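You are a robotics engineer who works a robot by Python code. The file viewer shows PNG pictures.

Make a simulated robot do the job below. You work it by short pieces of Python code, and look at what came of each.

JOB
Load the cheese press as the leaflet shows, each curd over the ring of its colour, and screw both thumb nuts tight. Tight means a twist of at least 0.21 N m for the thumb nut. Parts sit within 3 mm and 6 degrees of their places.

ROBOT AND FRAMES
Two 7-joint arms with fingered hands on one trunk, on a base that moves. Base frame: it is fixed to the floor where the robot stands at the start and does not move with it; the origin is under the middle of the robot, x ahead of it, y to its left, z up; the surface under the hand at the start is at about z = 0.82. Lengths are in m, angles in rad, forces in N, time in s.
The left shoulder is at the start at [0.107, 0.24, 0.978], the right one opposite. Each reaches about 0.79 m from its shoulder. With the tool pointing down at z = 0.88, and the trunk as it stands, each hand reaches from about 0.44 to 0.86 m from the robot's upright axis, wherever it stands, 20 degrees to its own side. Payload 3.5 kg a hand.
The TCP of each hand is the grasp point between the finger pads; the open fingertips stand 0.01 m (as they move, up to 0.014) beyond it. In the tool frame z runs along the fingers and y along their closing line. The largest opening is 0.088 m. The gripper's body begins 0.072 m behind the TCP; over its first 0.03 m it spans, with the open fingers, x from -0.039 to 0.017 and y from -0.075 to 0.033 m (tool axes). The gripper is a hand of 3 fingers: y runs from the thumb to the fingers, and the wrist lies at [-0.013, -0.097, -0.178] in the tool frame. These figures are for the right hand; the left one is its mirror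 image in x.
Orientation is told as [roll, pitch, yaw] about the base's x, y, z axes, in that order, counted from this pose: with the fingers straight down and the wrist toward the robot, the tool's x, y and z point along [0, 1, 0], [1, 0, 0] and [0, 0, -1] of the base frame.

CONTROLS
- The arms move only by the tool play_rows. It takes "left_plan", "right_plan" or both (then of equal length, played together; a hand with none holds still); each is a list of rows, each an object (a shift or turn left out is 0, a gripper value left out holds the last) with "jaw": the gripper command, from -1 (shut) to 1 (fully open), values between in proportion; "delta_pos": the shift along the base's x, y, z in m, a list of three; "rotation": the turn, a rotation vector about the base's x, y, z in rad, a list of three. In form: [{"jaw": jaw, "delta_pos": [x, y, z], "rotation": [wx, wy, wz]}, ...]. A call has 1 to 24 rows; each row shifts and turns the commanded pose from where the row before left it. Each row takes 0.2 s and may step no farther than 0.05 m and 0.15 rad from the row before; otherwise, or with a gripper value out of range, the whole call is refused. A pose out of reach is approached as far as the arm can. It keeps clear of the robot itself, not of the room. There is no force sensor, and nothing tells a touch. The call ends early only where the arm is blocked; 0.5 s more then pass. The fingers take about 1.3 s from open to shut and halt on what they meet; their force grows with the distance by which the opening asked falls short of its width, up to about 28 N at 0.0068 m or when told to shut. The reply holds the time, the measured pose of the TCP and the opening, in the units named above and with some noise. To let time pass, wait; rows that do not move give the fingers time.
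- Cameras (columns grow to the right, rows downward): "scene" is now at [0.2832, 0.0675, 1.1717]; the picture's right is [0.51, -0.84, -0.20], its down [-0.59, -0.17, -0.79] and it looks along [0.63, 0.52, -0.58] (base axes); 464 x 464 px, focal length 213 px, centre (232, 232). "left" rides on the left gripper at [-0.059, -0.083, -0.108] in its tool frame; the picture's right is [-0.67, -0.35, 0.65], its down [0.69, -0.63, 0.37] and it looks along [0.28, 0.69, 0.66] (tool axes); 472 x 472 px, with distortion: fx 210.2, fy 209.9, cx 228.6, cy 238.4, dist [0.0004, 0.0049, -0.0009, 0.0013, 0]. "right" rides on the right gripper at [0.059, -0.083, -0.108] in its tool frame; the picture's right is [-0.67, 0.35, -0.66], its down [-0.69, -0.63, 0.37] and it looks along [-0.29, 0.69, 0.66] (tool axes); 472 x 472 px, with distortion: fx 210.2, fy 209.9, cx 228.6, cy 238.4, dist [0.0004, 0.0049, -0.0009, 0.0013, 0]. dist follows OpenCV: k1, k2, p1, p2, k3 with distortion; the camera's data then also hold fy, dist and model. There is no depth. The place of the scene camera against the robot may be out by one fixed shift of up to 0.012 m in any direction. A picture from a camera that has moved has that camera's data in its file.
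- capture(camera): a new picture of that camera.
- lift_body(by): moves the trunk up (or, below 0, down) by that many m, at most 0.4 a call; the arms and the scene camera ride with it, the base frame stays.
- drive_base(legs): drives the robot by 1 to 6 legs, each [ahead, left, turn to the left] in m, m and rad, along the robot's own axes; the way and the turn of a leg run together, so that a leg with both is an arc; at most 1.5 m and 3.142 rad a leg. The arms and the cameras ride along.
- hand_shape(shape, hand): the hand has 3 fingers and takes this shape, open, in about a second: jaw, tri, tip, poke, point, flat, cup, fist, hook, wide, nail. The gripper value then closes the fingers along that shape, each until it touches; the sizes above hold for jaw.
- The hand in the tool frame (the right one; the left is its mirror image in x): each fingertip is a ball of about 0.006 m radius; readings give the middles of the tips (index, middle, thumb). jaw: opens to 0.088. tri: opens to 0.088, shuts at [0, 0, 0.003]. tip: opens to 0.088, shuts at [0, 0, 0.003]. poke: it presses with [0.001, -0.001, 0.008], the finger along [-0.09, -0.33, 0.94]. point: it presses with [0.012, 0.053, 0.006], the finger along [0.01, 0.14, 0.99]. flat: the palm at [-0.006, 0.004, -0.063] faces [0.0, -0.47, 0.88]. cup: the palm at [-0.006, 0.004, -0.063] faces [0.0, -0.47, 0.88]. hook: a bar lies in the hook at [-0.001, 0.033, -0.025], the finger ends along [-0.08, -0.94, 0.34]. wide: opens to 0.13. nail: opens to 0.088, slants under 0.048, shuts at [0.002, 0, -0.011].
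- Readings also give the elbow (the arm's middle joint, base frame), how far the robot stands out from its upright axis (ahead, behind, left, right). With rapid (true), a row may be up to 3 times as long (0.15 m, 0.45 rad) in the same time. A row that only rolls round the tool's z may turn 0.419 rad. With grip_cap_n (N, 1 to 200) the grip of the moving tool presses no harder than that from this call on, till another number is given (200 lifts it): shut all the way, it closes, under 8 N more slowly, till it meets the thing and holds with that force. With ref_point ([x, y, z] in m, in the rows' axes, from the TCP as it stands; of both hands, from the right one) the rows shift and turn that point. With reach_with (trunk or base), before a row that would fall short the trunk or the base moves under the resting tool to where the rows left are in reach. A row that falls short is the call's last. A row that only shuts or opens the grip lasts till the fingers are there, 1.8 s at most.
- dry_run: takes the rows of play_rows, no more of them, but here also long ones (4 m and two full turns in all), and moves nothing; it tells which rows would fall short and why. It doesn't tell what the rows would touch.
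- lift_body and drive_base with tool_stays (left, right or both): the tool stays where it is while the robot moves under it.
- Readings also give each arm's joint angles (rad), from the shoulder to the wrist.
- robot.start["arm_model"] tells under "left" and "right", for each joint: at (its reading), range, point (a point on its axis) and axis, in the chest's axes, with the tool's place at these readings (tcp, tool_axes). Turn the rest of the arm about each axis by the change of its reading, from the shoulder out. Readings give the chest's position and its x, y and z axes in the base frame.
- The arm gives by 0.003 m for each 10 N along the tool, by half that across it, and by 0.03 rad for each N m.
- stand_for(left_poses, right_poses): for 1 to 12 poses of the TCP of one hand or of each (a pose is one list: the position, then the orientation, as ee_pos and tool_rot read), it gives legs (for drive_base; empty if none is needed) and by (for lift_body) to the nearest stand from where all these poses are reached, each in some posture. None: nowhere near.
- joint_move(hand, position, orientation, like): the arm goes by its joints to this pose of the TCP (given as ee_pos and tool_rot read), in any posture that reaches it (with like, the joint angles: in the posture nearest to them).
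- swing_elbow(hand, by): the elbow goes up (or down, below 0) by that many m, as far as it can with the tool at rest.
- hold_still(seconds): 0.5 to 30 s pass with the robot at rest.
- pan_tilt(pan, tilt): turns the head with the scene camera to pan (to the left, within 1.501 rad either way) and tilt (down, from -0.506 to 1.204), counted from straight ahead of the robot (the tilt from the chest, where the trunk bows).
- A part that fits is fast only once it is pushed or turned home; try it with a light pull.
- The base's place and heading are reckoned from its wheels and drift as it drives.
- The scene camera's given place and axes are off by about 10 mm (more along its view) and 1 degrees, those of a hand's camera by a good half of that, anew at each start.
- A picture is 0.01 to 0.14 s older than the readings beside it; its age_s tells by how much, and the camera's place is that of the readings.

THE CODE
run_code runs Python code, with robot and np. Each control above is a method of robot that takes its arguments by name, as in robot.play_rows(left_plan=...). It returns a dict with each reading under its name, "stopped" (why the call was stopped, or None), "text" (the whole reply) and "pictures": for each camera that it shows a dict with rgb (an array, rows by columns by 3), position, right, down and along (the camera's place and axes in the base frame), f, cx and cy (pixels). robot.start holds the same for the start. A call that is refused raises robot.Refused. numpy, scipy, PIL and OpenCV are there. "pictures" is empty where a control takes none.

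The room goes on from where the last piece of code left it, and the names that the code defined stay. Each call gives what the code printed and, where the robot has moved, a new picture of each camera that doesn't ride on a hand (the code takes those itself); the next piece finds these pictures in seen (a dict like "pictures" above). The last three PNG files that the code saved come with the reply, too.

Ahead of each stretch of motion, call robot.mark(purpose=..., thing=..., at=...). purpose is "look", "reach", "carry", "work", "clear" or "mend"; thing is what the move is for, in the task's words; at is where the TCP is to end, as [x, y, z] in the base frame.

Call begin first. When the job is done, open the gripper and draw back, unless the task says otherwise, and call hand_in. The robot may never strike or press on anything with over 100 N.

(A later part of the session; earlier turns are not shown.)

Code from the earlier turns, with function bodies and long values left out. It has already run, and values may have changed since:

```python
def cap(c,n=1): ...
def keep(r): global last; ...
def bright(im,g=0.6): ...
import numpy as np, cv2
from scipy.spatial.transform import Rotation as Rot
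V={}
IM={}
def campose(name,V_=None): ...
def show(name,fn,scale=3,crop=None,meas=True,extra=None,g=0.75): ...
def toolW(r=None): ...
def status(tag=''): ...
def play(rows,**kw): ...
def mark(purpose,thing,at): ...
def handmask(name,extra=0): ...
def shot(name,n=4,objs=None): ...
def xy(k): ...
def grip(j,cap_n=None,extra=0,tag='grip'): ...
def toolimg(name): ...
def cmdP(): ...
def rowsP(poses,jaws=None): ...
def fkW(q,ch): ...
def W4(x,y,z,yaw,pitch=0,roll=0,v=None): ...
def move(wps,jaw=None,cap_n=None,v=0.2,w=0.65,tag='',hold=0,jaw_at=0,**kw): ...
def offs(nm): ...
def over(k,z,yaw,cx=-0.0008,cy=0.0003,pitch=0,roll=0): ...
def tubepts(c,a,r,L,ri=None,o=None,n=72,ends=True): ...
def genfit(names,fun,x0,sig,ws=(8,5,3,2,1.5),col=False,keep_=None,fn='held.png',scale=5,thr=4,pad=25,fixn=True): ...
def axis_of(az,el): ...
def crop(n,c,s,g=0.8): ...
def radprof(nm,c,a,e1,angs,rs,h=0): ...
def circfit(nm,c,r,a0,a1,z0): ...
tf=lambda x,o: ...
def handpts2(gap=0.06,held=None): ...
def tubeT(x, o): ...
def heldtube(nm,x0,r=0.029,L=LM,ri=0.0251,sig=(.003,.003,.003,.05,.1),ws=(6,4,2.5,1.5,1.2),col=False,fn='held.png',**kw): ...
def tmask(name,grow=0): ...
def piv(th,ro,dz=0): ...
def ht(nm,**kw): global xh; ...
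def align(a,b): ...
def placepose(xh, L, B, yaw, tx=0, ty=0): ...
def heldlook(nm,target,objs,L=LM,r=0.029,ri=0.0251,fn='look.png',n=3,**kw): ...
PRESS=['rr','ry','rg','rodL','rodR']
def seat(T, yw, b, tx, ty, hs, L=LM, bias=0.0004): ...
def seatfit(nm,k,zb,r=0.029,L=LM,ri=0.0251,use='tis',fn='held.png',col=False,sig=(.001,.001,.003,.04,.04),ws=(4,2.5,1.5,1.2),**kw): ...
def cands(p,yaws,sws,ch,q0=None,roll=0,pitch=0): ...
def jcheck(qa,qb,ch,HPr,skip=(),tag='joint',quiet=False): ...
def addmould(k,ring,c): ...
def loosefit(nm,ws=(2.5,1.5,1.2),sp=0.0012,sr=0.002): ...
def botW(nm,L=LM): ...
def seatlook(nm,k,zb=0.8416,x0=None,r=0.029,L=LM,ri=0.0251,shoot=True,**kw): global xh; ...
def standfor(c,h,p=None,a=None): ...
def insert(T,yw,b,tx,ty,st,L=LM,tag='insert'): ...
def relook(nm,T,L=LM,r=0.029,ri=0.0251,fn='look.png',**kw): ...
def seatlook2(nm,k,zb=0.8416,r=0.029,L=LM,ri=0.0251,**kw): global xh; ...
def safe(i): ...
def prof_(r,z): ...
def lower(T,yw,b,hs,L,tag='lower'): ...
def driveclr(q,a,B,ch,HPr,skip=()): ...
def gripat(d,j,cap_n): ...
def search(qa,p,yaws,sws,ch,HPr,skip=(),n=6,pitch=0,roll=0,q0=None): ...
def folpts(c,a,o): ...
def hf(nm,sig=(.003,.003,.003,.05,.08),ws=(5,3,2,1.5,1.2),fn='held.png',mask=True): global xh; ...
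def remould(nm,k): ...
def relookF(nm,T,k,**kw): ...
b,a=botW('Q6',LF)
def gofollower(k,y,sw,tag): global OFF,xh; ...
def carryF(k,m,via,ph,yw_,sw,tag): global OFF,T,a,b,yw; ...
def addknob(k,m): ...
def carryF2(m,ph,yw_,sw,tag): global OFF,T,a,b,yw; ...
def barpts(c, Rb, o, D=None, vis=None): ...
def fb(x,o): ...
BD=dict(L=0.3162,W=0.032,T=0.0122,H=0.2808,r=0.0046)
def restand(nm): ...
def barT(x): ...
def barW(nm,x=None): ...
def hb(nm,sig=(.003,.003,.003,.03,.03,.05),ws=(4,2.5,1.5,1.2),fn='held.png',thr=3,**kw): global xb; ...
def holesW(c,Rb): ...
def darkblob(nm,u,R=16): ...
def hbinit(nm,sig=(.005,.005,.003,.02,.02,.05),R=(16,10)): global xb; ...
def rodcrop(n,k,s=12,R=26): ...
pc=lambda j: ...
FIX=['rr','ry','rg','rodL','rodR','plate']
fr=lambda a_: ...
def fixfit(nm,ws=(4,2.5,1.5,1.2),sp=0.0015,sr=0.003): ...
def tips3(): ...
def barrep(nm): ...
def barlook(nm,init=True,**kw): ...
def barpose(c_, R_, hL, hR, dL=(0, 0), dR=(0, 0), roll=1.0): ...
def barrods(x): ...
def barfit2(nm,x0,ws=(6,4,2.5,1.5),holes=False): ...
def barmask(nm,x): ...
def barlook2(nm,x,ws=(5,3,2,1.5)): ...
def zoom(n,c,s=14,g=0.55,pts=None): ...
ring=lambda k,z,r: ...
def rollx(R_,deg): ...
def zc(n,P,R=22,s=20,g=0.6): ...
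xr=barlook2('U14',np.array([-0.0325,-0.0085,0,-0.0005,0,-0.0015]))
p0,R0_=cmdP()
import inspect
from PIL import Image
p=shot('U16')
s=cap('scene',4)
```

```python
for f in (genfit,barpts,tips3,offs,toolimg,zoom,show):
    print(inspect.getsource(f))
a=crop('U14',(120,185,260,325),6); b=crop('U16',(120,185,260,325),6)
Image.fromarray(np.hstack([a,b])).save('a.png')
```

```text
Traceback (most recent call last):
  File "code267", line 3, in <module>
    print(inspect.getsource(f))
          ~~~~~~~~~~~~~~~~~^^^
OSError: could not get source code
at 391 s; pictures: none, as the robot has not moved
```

```python
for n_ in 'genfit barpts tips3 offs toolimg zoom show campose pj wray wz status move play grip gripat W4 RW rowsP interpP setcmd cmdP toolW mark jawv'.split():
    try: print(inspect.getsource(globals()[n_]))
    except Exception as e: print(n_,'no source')
a=crop('U14',(120,185,260,325),6); b=crop('U16',(120,185,260,325),6)
Image.fromarray(np.hstack([a,b])).save('a.png')
```

```text
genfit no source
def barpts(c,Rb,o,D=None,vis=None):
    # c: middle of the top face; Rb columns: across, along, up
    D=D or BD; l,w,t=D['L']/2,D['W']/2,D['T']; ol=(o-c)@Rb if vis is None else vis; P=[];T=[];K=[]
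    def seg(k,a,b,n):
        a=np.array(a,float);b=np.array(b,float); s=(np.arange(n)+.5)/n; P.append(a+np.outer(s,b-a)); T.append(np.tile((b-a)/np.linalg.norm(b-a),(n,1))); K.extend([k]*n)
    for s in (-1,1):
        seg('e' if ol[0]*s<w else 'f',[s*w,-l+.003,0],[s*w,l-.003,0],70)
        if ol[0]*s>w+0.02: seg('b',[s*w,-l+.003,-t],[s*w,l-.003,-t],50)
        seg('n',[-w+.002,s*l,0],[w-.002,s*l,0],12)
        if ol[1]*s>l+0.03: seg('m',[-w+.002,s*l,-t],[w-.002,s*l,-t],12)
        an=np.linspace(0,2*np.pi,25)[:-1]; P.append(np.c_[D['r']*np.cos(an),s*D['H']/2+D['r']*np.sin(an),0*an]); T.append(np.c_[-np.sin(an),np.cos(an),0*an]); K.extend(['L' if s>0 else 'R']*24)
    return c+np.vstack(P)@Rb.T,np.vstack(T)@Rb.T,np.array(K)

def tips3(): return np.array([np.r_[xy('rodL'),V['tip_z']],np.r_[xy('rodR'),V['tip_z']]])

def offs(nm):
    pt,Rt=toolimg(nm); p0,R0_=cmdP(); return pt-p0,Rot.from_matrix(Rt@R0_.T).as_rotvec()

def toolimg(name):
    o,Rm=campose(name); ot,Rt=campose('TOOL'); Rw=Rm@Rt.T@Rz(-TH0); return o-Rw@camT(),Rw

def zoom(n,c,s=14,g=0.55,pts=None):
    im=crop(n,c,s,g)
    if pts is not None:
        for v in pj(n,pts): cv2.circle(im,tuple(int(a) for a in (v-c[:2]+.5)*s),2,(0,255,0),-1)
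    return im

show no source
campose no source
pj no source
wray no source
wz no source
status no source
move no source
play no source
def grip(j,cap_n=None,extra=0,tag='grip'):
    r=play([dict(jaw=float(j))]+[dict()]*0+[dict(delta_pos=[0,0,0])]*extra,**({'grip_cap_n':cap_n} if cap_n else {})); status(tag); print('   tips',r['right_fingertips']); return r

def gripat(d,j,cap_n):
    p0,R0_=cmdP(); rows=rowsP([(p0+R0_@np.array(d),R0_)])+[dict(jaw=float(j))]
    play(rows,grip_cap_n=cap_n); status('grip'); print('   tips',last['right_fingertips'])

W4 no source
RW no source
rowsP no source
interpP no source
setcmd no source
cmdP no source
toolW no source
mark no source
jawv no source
at 391 s; pictures: a.png
```

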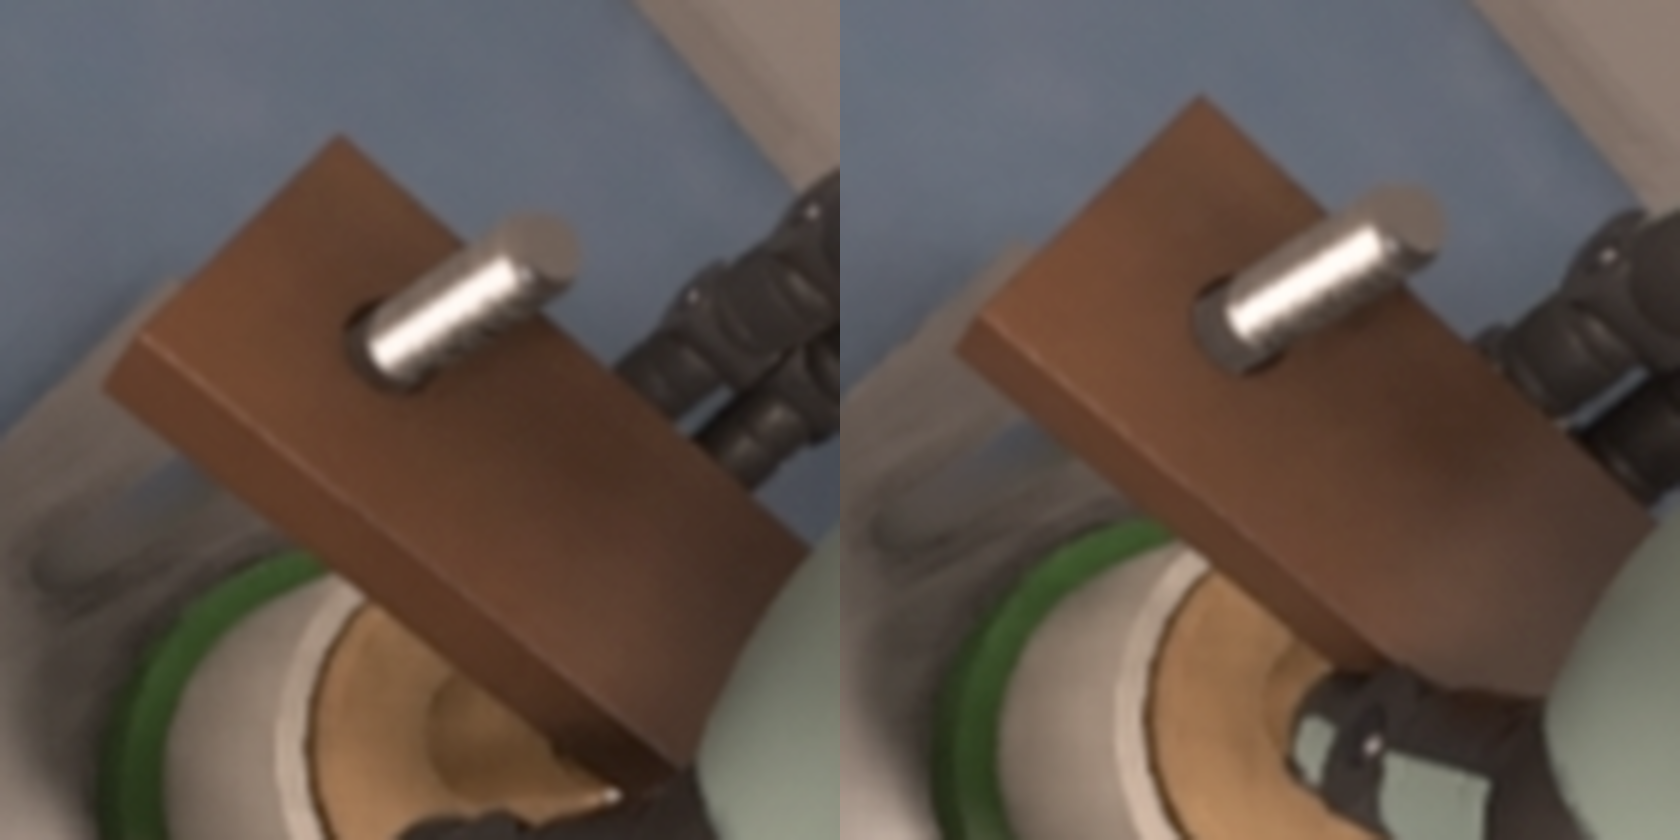

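```python
xq=xr.copy(); xq[2]=-0.17
barmask('U16',xq); fixfit('U16')
for r0 in (-0.25,-0.17,0.17):
  for L0,R0_ in ((-0.034,-0.010),(-0.036,-0.02)):
    xq=xr.copy(); xq[2]=r0; xq[0]=L0; xq[1]=R0_
    c_,R_=barrods(xq); vis=(campose('U16')[0]-c_)@R_
    x=genfit(['U16'],lambda x,o:barpts(*barrods(x),o,vis=vis),xq,[.006,.01,.1,.001,.001,.001],ws=(6,4,2.5,1.5),thr=3,keep_=(lambda u,K,P:~np.isin(K,['L','R'])))
    print(r0,L0,R0_,'-> L %.1f R %.1f roll %.1f'%((x[0]+BD['T']/2)*1000,(x[1]+BD['T']/2)*1000,np.degrees(x[2])),(x[3:]*1000).round(1))
```

```text
{'U16': (165, 0.41)}
numpy/_core/fromnumeric.py:3860: RuntimeWarning: Mean of empty slice.
  return _methods._mean(a, axis=axis, dtype=dtype,
numpy/_core/_methods.py:144: RuntimeWarning: invalid value encountered in scalar divide
  ret = ret.dtype.type(ret / rcount)
fit [-0.034  -0.01   -0.25   -0.0007  0.0004 -0.0016] sd [0.006 0.01  0.1   0.001 0.001 0.001] n 0 res nan
-0.25 -0.034 -0.01 -> L -27.9 R -3.9 roll -14.3 [-0.7  0.4 -1.6]
fit [-0.036  -0.02   -0.25   -0.0007  0.0004 -0.0016] sd [0.006 0.01  0.1   0.001 0.001 0.001] n 0 res nan
-0.25 -0.036 -0.02 -> L -29.9 R -13.9 roll -14.3 [-0.7  0.4 -1.6]
fit [-0.034  -0.01   -0.17   -0.0007  0.0004 -0.0016] sd [0.006 0.01  0.1   0.001 0.001 0.001] n 0 res nan
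-0.17 -0.034 -0.01 -> L -27.9 R -3.9 roll -9.7 [-0.7  0.4 -1.6]
fit [-0.0536 -0.0216 -0.1715 -0.0023  0.0017 -0.0016] sd [0.0026 0.003  0.0204 0.0009 0.0003 0.001 ] n 35 res 0.69
-0.17 -0.036 -0.02 -> L -47.5 R -15.5 roll -9.8 [-2.3  1.7 -1.6]
fit [-0.034  -0.01    0.17   -0.0007  0.0004 -0.0016] sd [0.006 0.01  0.1   0.001 0.001 0.001] n 0 res nan
0.17 -0.034 -0.01 -> L -27.9 R -3.9 roll 9.7 [-0.7  0.4 -1.6]
fit [-0.0481 -0.0188  0.1566 -0.0017  0.001  -0.0016] sd [0.0026 0.0029 0.0982 0.0009 0.0003 0.001 ] n 16 res 0.77
0.17 -0.036 -0.02 -> L -42.0 R -12.7 roll 9.0 [-1.7  1.  -1.6]
at 391 s; pictures: held.png
```

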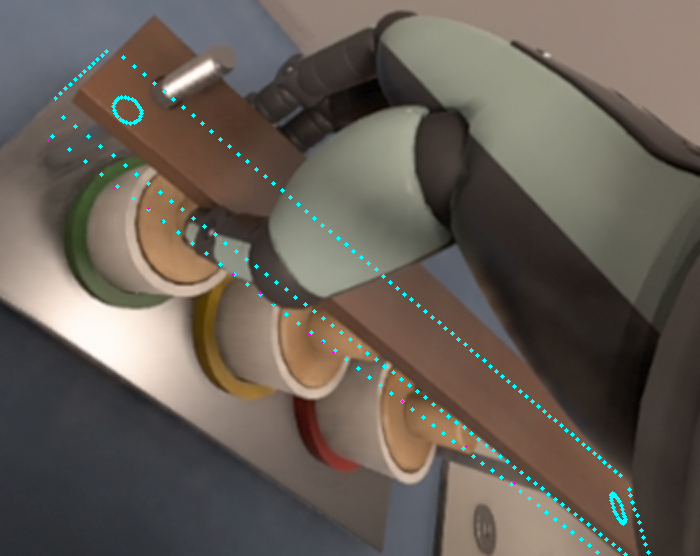

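```python
handmask('U16',3)
for r0,L0,R0_ in ((-0.2,-0.032,-0.010),(-0.2,-0.03,-0.02),(-0.12,-0.032,-0.010)):
    xq=xr.copy(); xq[2]=r0; xq[0]=L0; xq[1]=R0_
    c_,R_=barrods(xq); vis=(campose('U16')[0]-c_)@R_
    x=genfit(['U16'],lambda x,o:barpts(*barrods(x),o,vis=vis),xq,[.006,.01,.1,.001,.001,.001],ws=(6,4,2.5,1.5),thr=3,keep_=(lambda u,K,P:~np.isin(K,['L','R'])))
    print(r0,L0,R0_,'-> L %.1f R %.1f roll %.1f'%((x[0]+BD['T']/2)*1000,(x[1]+BD['T']/2)*1000,np.degrees(x[2])),(x[3:]*1000).round(1))
an=np.linspace(0,2*np.pi,17)
ims=[]
for nm in ('U14','U16'):
    P=np.vstack([np.c_[xy('rodL')[0]+r*np.cos(an),xy('rodL')[1]+r*np.sin(an),z+0*an] for r,z in ((.0031,V['tip_z']),(.0038,.9526))])
    ims.append(zoom(nm,(150,195,230,275),10,0.7,pts=P))
Image.fromarray(np.hstack(ims)).save('a.png')
```

```text
fit [-0.0248 -0.007  -0.4227 -0.0007 -0.0015 -0.002 ] sd [0.0008 0.0016 0.012  0.0004 0.0002 0.0007] n 114 res 0.1
-0.2 -0.032 -0.01 -> L -18.7 R -0.9 roll -24.2 [-0.7 -1.5 -2. ]
fit [-0.0248 -0.0074 -0.4225 -0.0008 -0.0015 -0.0019] sd [0.0008 0.0017 0.0121 0.0004 0.0002 0.0008] n 114 res 0.1
-0.2 -0.03 -0.02 -> L -18.7 R -1.3 roll -24.2 [-0.8 -1.5 -1.9]
fit [-0.0248 -0.0071 -0.4213 -0.0007 -0.0015 -0.002 ] sd [0.0008 0.0016 0.0121 0.0004 0.0002 0.0007] n 114 res 0.1
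-0.12 -0.032 -0.01 -> L -18.7 R -1.0 roll -24.1 [-0.7 -1.5 -2. ]
at 391 s; pictures: held.png, a.png
```

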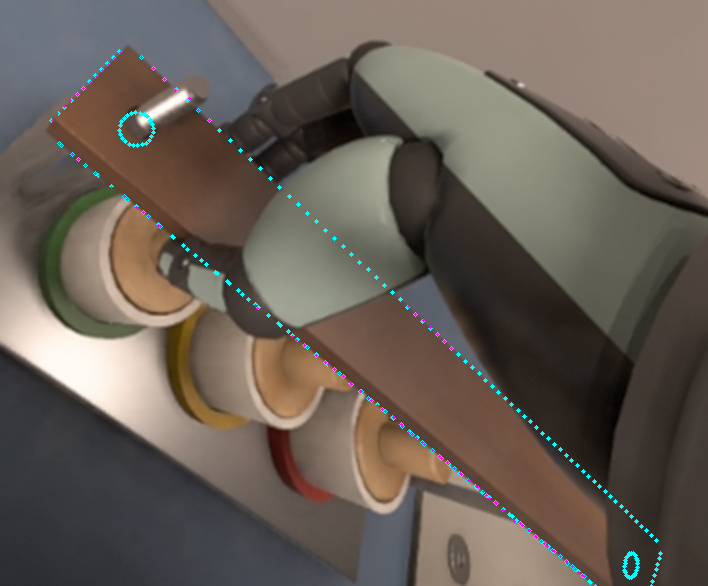

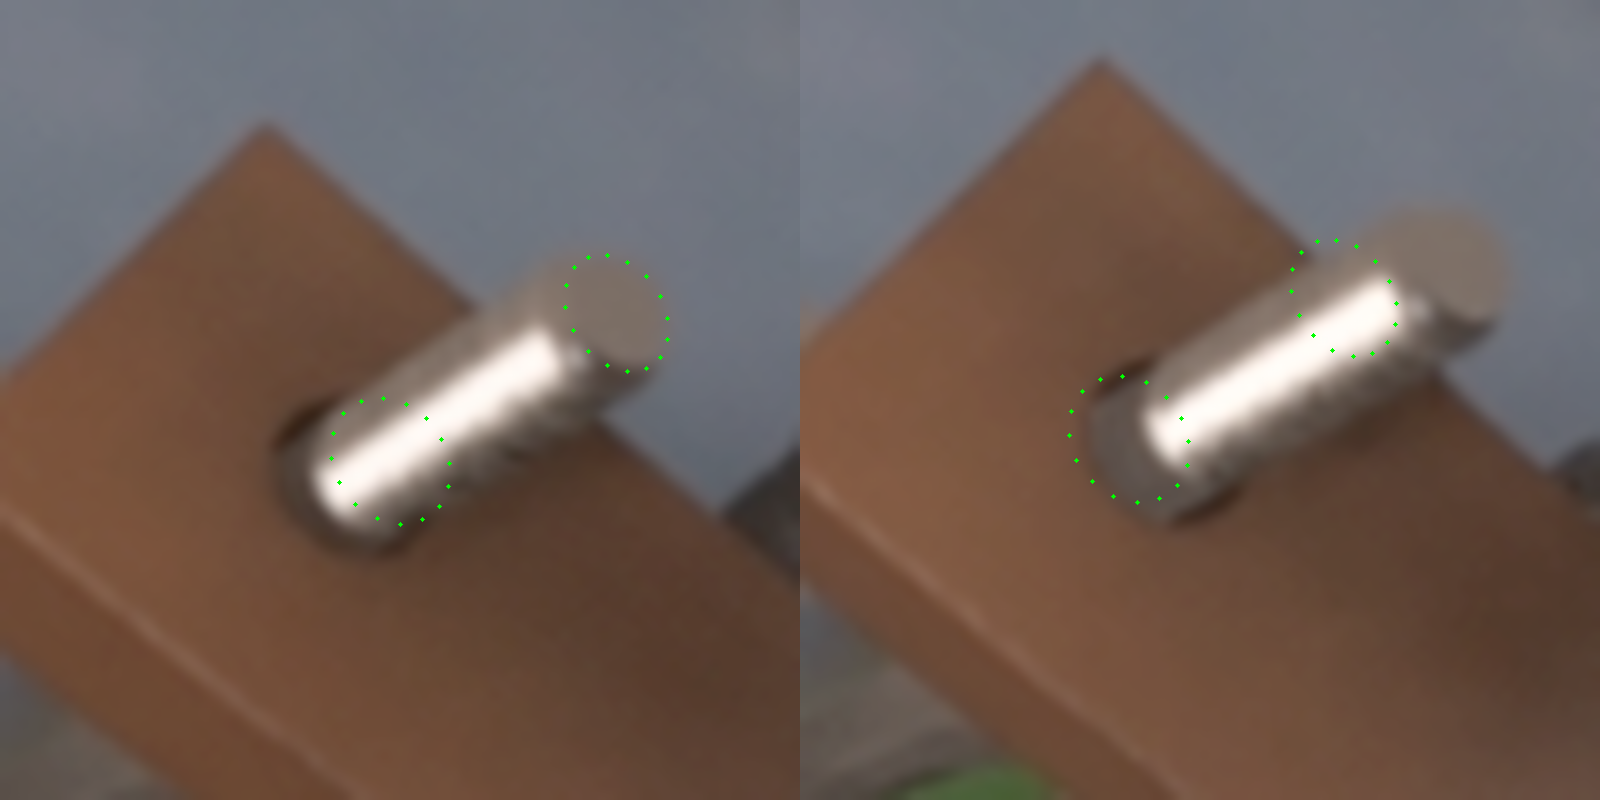

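```python
print(FIX)
print([k for k in V if not k.startswith('i')][:200])
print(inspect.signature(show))
ims=[]
for nm in ('U14','U16'):
    try:
        im=show(nm,(40,100,350,472),3,objs=FIX) 
    except Exception as e:
        print(e); break
```

```text
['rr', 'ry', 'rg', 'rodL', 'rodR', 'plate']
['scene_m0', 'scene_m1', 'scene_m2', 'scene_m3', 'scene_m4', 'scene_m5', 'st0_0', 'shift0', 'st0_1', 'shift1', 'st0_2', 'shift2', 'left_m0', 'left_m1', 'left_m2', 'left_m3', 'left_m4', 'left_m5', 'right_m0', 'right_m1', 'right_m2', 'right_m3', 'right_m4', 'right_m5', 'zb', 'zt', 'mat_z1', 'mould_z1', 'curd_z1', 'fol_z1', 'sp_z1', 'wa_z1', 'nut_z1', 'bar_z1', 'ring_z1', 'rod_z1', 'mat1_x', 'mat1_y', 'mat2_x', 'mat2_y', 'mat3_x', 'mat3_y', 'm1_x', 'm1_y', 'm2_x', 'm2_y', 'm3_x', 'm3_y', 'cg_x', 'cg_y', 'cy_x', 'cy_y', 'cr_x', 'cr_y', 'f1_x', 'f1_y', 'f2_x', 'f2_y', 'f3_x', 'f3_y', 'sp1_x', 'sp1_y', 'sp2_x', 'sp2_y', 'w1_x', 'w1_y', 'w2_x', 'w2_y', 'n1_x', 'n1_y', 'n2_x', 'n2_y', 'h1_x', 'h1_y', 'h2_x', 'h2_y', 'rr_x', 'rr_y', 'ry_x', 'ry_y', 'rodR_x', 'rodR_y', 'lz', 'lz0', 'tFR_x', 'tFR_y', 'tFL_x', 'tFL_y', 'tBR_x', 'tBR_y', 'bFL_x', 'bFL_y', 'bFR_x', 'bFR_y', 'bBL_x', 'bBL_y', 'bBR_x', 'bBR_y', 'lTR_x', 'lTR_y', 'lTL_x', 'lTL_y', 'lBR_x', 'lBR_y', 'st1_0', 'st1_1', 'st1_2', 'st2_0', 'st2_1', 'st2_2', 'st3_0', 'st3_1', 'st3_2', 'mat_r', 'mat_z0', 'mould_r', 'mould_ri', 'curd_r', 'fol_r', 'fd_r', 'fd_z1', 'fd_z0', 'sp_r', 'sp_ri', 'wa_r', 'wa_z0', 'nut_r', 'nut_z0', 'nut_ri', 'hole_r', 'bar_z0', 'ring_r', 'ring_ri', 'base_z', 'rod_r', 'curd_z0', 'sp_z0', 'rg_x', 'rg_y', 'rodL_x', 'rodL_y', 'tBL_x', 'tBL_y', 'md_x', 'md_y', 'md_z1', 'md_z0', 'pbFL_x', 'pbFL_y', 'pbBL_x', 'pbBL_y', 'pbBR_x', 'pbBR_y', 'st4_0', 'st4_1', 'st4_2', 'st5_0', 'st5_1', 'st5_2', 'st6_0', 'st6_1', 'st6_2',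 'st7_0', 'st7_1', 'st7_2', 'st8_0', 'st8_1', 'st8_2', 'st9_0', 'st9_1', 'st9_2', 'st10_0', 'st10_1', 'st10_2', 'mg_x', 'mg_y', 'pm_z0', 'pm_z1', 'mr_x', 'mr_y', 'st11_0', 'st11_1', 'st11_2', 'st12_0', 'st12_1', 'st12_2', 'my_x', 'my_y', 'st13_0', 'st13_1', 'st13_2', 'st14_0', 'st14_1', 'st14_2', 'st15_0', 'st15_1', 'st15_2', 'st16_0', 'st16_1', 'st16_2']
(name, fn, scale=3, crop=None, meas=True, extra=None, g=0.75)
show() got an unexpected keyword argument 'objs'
at 391 s; pictures: none, as the robot has not moved
```

```python
show('U14','a.png',scale=3,crop=(40,100,360,472),meas=True)
show('U16','b.png',scale=3,crop=(40,100,360,472),meas=True)
for nm in ('U13','U14','U15','U16'):
    print(nm,[round(V.get(f'i{nm}_{i}',0)*1000,1) for i in range(6)], IM[nm]['r']['right_ee_pos'] if 'r' in IM[nm] and 'right_ee_pos' in IM[nm]['r'] else IM[nm].keys())
```

```text
U13 [np.float64(0.0), np.float64(-0.5), np.float64(0.0), np.float64(1.9), np.float64(-3.0), np.float64(-1.9)] [0.515, 0.9219, 0.9612]
U14 [np.float64(-0.4), np.float64(-0.1), np.float64(0.2), np.float64(-1.7), np.float64(0.0), np.float64(-2.6)] [0.5113, 0.9216, 0.9379]
U15 [np.float64(-2.1), np.float64(-0.3), np.float64(1.6), np.float64(-4.6), np.float64(0.3), np.float64(-9.5)] [0.5138, 0.9183, 0.942]
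U16 [np.float64(-2.2), np.float64(-0.3), np.float64(1.6), np.float64(-4.4), np.float64(0.4), np.float64(-9.7)] [0.5138, 0.9183, 0.942]
at 391 s; pictures: a.png, b.png
```

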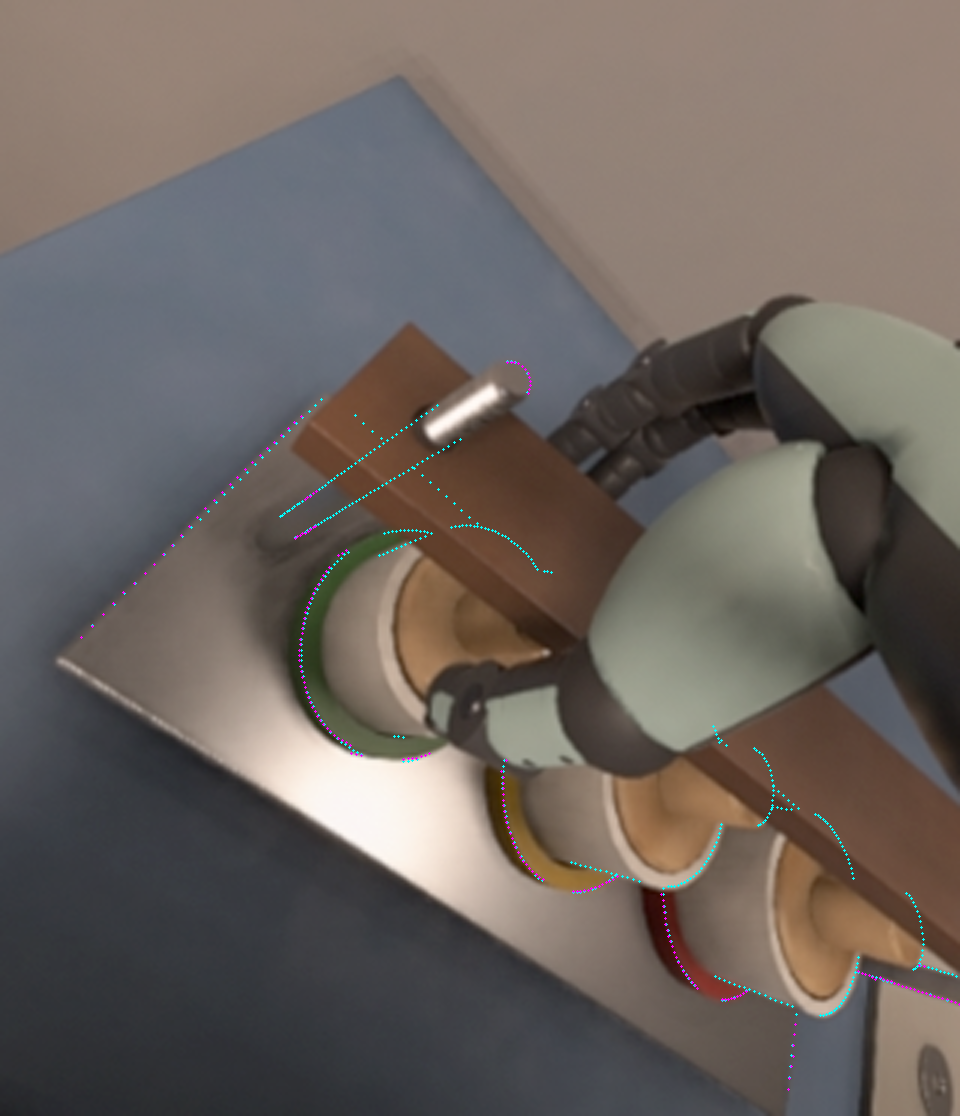

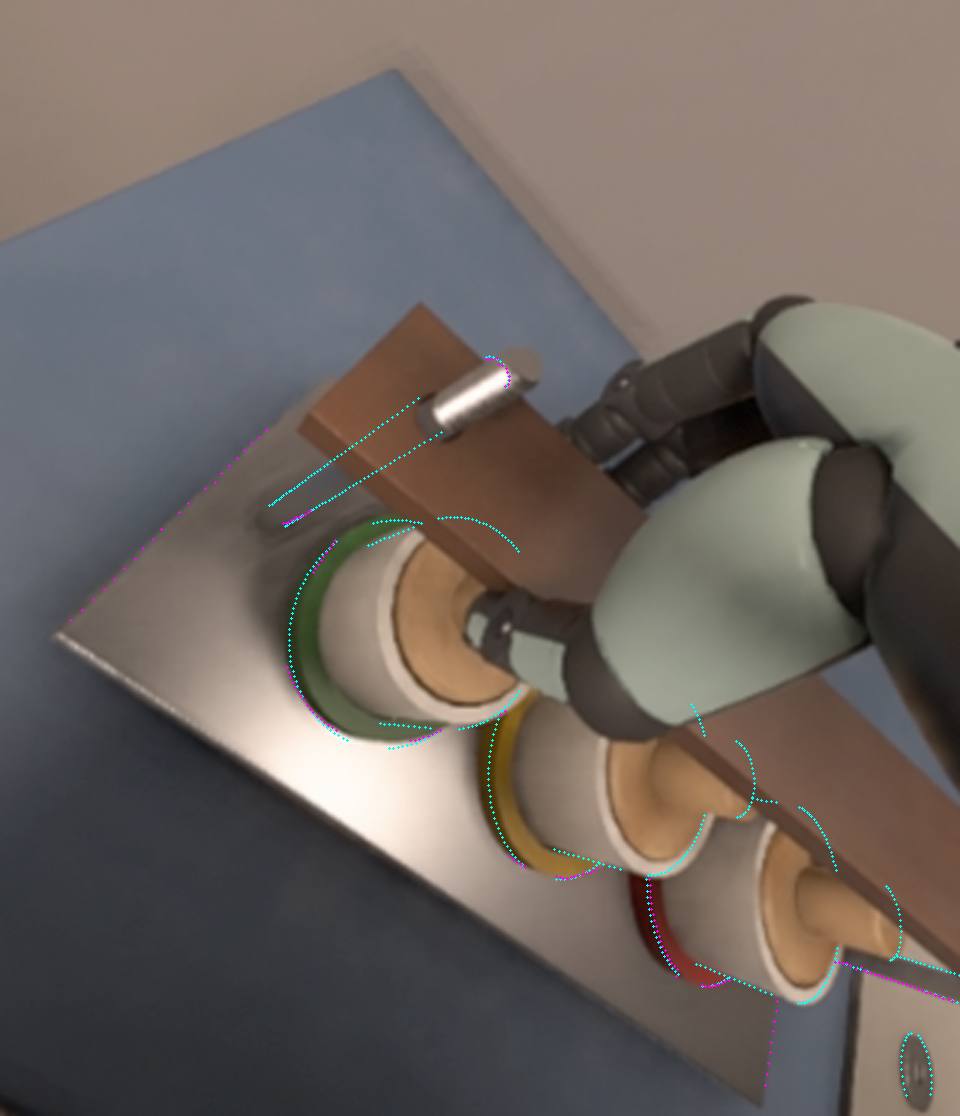

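```python
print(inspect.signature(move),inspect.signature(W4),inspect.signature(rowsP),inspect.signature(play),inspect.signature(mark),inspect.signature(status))
p0,R0_=cmdP(); print(p0)
mark('mend','bar',p0+[0,0,-0.012])
poses=[(p0+np.array([0,0,-0.012*(i+1)/10]),R0_) for i in range(10)]
play(rowsP(poses)); status('lowered')
p=shot('U17'); barmask('U17',xr); fixfit('U17')
print([round(float(V.get(f'iU17_{i}',0))*1000,1) for i in range(6)])
show('U17','b.png',scale=3,crop=(40,100,360,472),meas=True)
```

```text
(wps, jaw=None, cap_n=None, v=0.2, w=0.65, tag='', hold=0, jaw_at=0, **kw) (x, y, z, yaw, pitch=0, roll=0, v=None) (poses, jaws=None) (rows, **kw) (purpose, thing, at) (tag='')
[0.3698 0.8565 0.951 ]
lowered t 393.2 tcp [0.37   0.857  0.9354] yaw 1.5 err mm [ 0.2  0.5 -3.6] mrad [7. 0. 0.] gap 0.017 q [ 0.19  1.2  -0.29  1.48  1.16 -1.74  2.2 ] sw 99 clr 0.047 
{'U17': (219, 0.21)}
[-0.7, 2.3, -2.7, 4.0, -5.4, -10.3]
at 393 s; pictures: scene, b.png
```

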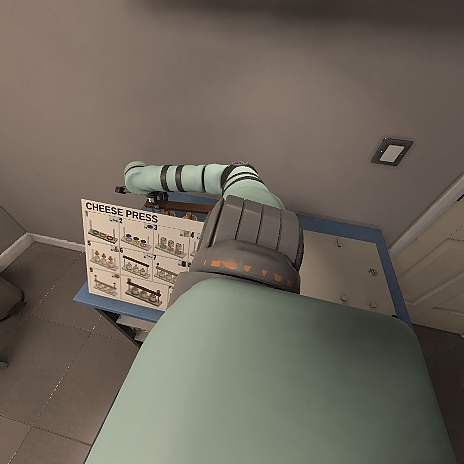

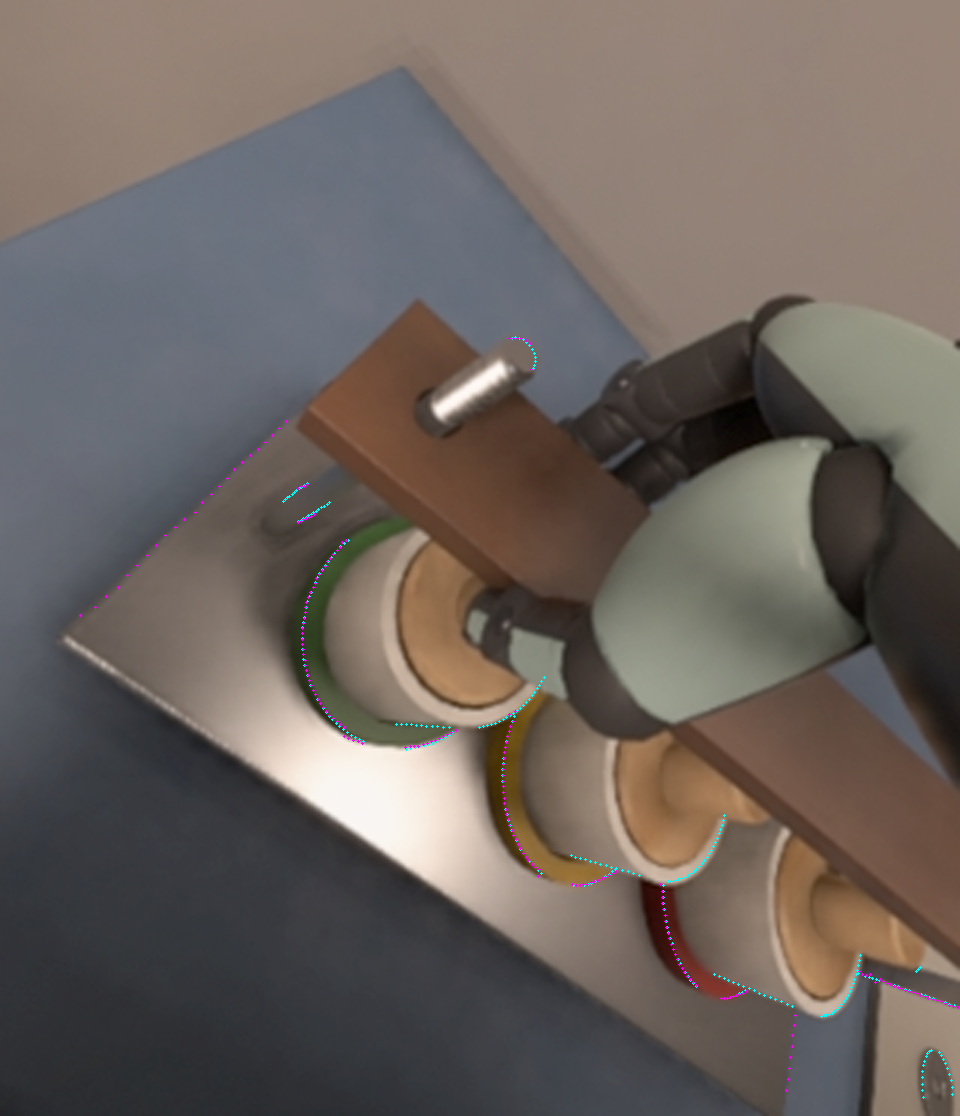

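```python
def barfit3(nm,x0,ws=(4,2.5,1.5),holes=True,sd=[.004,.008,.06,.0008,.0008,.0008]):
    handmask(nm,3); vis=np.array([-0.1,0.02,0.1]); c_,R_=barrods(x0); vis=(campose(nm)[0]-c_)@R_
    x=genfit([nm],lambda x,o:barpts(*barrods(x),o,vis=vis),x0,sd,ws=ws,thr=3,keep_=None if holes else (lambda u,K,P:~np.isin(K,['L','R'])))
    print('top face under the tips, mm: L %.1f R %.1f roll %.1f slant %.2f'%((x[0]+BD['T']/2)*1000,(x[1]+BD['T']/2)*1000,np.degrees(x[2]),np.degrees((x[1]-x[0])/BD['H']))); return x
xq=xr.copy(); xq[2]=-0.15; xq[0]=-0.034
c_,R_=barrods(xq); print((campose('U17')[0]-c_)@R_)
x=barfit3('U17',xq,holes=False)
c_,R_=barrods(x); P=barpts(c_,R_,campose('U17')[0])[0]
Image.fromarray(zoom('U17',(120,185,260,325),7,0.7,pts=P)).save('a.png')
Image.fromarray(zoom('U17',(260,310,440,472),6,0.7,pts=P)).save('b.png')
```

```text
[-0.0515  0.1466  0.1121]
fit [-0.0324 -0.007  -0.0993 -0.0003 -0.     -0.0015] sd [0.0008 0.0014 0.0107 0.0005 0.0002 0.0007] n 102 res 0.08
top face under the tips, mm: L -26.3 R -0.9 roll -5.7 slant 5.18
at 393 s; pictures: held.png, a.png, b.png
```

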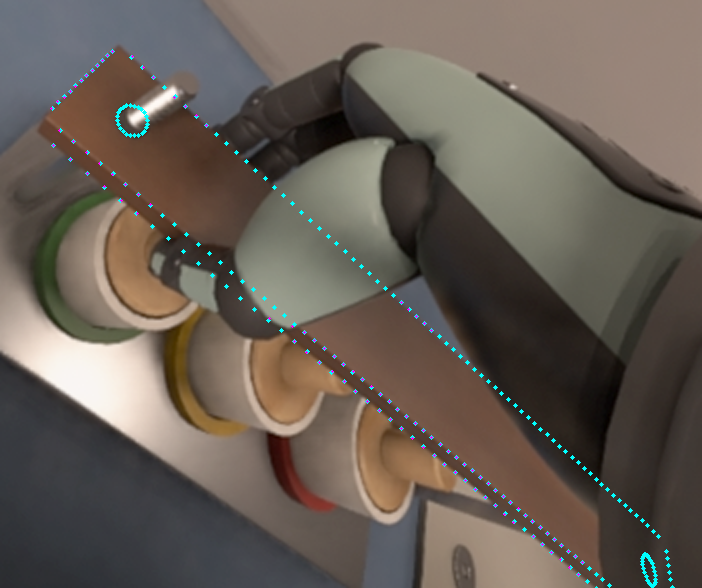

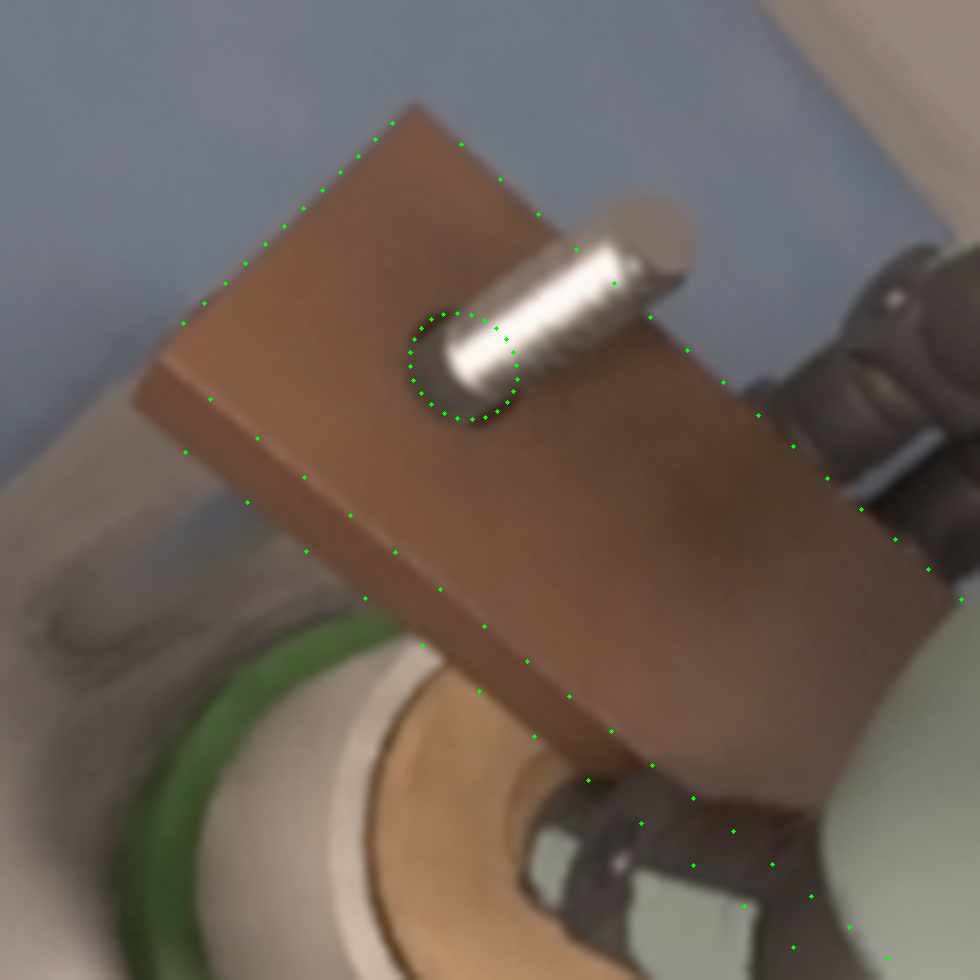

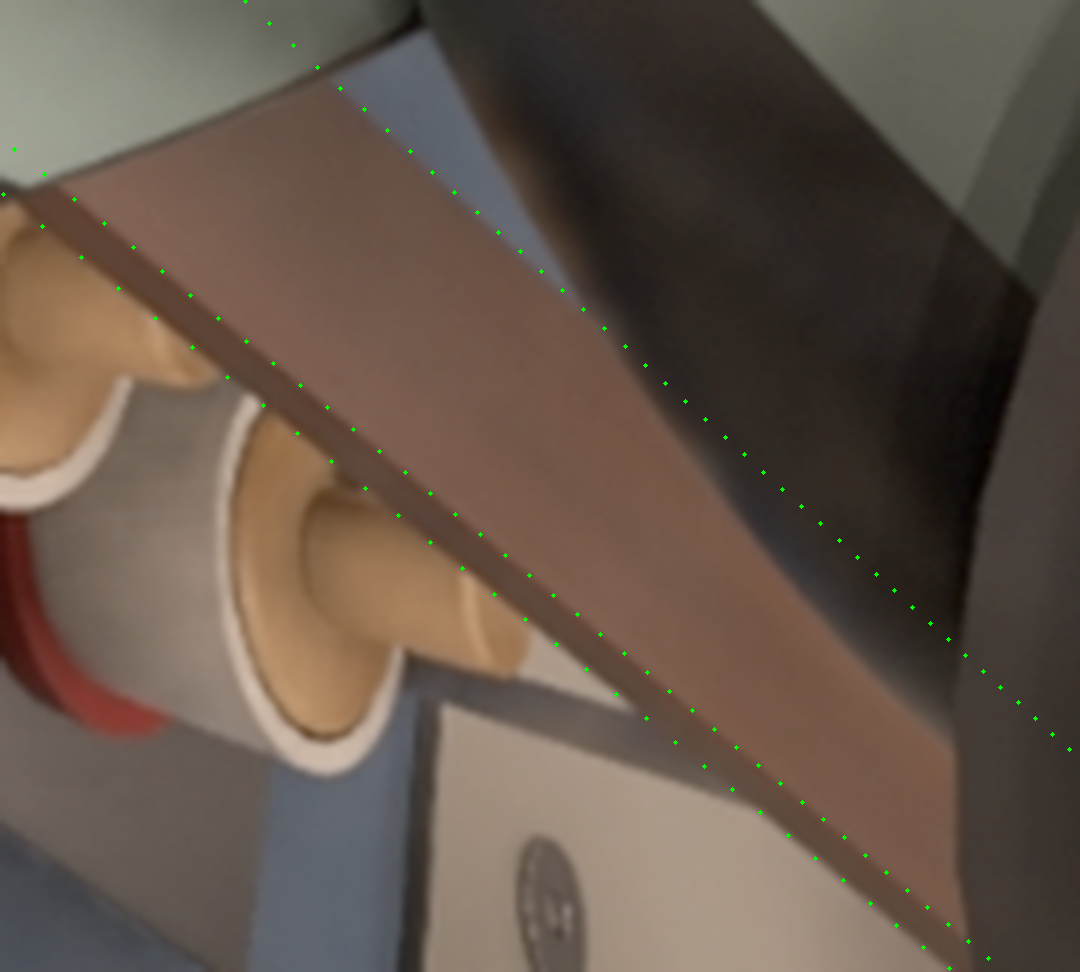

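```python
xr=x.copy()
c_,R_=barrods(xr); pt,Rt=toolimg('U17')
print(last['right_fingertips'], last['right_ee_pos'], last.keys())
ft=np.array(last['right_fingertips'])
print('tips in bar frame (across, along, up from the top face), mm'); 
print(((pt+ft@Rt.T-c_)@R_*1000).round(1))
print('tool',pt,Rt.round(3)); print('bar',c_,R_.round(3)); print(offs('U17')); print(toolW())
for nm in ('U13','U14','U16'):
    print(nm,IM[nm]['r']['right_fingertips'])
```

```text
[[0.0067, 0.0152, 0.0028], [-0.0087, 0.0097, 0.0016], [0.0011, -0.0176, 0.0025]] [0.5125, 0.9216, 0.9354] dict_keys(['stopped', 'text', 'time_s', 'left_ee_pos', 'left_tool_rot', 'left_finger_gap', 'left_shape', 'left_fingertips', 'left_joint angles', 'left_elbow', 'right_ee_pos', 'right_tool_rot', 'right_finger_gap', 'right_shape', 'right_fingertips', 'right_joint angles', 'right_elbow', "right joints allow a turn about the tool's z of", 'trunk travel left (down, up)', 'robot x, y, heading', 'stands out', 'chest position', 'chest axes', 'head pan, tilt', 'pictures'])
tips in bar frame (across, along, up from the top face), mm
[[ 12.4 108.9 -22.6]
 [  7.3  93.4 -21.9]
 [-19.9 102.6 -17.5]]
tool [0.3688 0.8561 0.9344] [[-0.039  0.997 -0.063]
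 [ 0.999  0.038 -0.005]
 [-0.002 -0.063 -0.998]]
bar [0.3713 0.7565 0.9616] [[ 0.995 -0.022 -0.101]
 [ 0.031  0.996  0.087]
 [ 0.099 -0.09   0.991]]
(array([-0.001 , -0.0004, -0.0046]), array([-0.0028,  0.0103,  0.0123]))
(array([0.37  , 0.857 , 0.9354]), array([[-0.0261,  0.9979, -0.0589],
       [ 0.9997,  0.0261, -0.0015],
       [ 0.    , -0.059 , -0.9983]]))
U13 [[0.0045, 0.0075, 0.0007], [-0.0091, 0.0137, 0.0027], [0.0005, -0.004, -0.0015]]
U14 [[0.0058, 0.0332, 0.0036], [-0.0103, 0.0335, 0.0031], [0.0006, -0.0338, 0.0024]]
U16 [[0.0067, 0.0152, 0.0028], [-0.0087, 0.0097, 0.0016], [0.0011, -0.0176, 0.0025]]
at 393 s; pictures: none, as the robot has not moved
```

```python
def rollabout(cpt,axis,deg,dz=0.,n=3,d=(0,0,0)):
    p0,R0_=cmdP(); poses=[]
    for i in range(1,n+1):
        Q=Rot.from_rotvec(np.array(axis)*np.radians(deg)*i/n).as_matrix()
        poses.append((cpt+Q@(p0-cpt)+(np.array([0,0,dz])+np.array(d))*i/n,Q@R0_))
    return poses
def barnow(nm,x0,**k):
    shot(nm); barmask(nm,x0); fixfit(nm); x=barfit3(nm,x0,holes=False,**k)
    c_,R_=barrods(x); pt,Rt=toolimg(nm); ft=np.array(last['right_fingertips'])
    print('tips/bar',((pt+ft@Rt.T-c_)@R_*1000).round(1).tolist(),'offs',(offs(nm)[0]*1000).round(1),'imfit',[round(float(V.get(f'i{nm}_{i}',0))*1000,1) for i in range(6)]); return x
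def baraxis(x,nm):
    c_,R_=barrods(x); return c_-R_[:,2]*BD['T']/2+R_[:,1]*0.1-offs(nm)[0],R_[:,1]
cpt,ax=baraxis(xr,'U17'); print(cpt,ax)
mark('mend','bar',cmdP()[0]+[0,0,0.0015])
play(rowsP(rollabout(cpt,ax,6,dz=0.0015,n=4))); status('rolled')
xq=xr.copy(); xq[2]=-0.04
xr=barnow('U18',xq,ws=(6,4,2.5,1.5))
```

```text
[0.3707 0.8559 0.9511] [-0.0218  0.9957 -0.09  ]
rolled t 394.4 tcp [0.3704 0.857  0.9397] yaw 0.8 err mm [ 1.9  0.5 -1. ] mrad [ 3. -7.  3.] gap 0.0166 q [ 0.2   1.2  -0.26  1.42  1.27 -1.74  2.13] sw 100 clr 0.050 
{'U18': (185, 0.25)}
fit [-0.0296 -0.0036 -0.3285 -0.0005  0.0002 -0.0015] sd [0.0019 0.0022 0.0129 0.0007 0.0002 0.0008] n 103 res 0.2
top face under the tips, mm: L -23.5 R 2.5 roll -18.8 slant 5.31
tips/bar [[5.1, 109.5, -22.3], [0.1, 92.9, -21.0], [-20.0, 102.8, -8.7]] offs [-1.9 -0.5 -2.3] imfit [-0.9, 2.6, -1.7, 4.7, -2.9, -9.6]
at 394 s; pictures: scene, held.png
```

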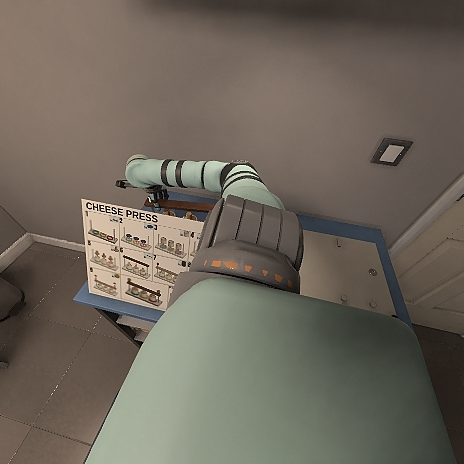

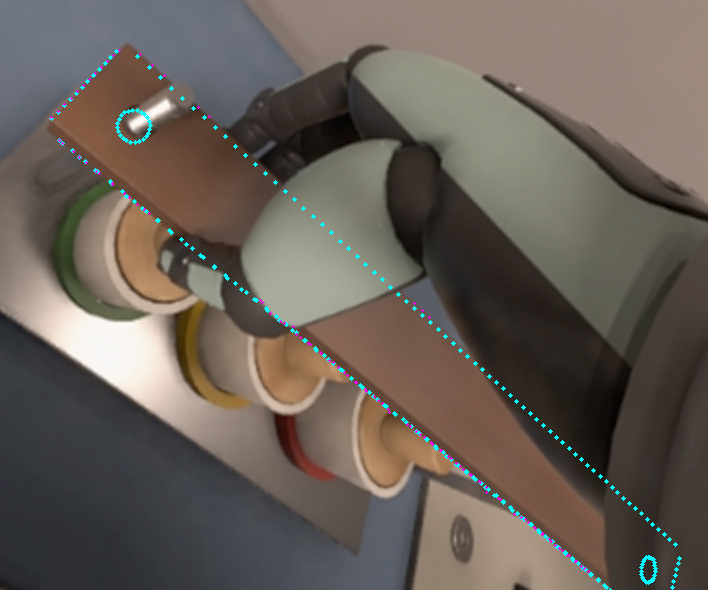

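```python
xq=np.array([-0.028,-0.007,0.005,-0.0004,0.0002,-0.001])
xr=barfit3('U18',xq,ws=(2.5,2,1.5),holes=False)
c_,R_=barrods(xr); P=barpts(c_,R_,campose('U18')[0])[0]
Image.fromarray(zoom('U18',(120,185,260,325),7,0.7,pts=P)).save('a.png')
Image.fromarray(zoom('U18',(260,310,440,472),6,0.7,pts=P)).save('b.png')
```

```text
fit [-0.0275 -0.0018 -0.1062 -0.0003  0.0002 -0.0009] sd [0.0008 0.0018 0.0115 0.0004 0.0001 0.0007] n 102 res 0.06
top face under the tips, mm: L -21.4 R 4.3 roll -6.1 slant 5.24
at 394 s; pictures: held.png, a.png, b.png
```

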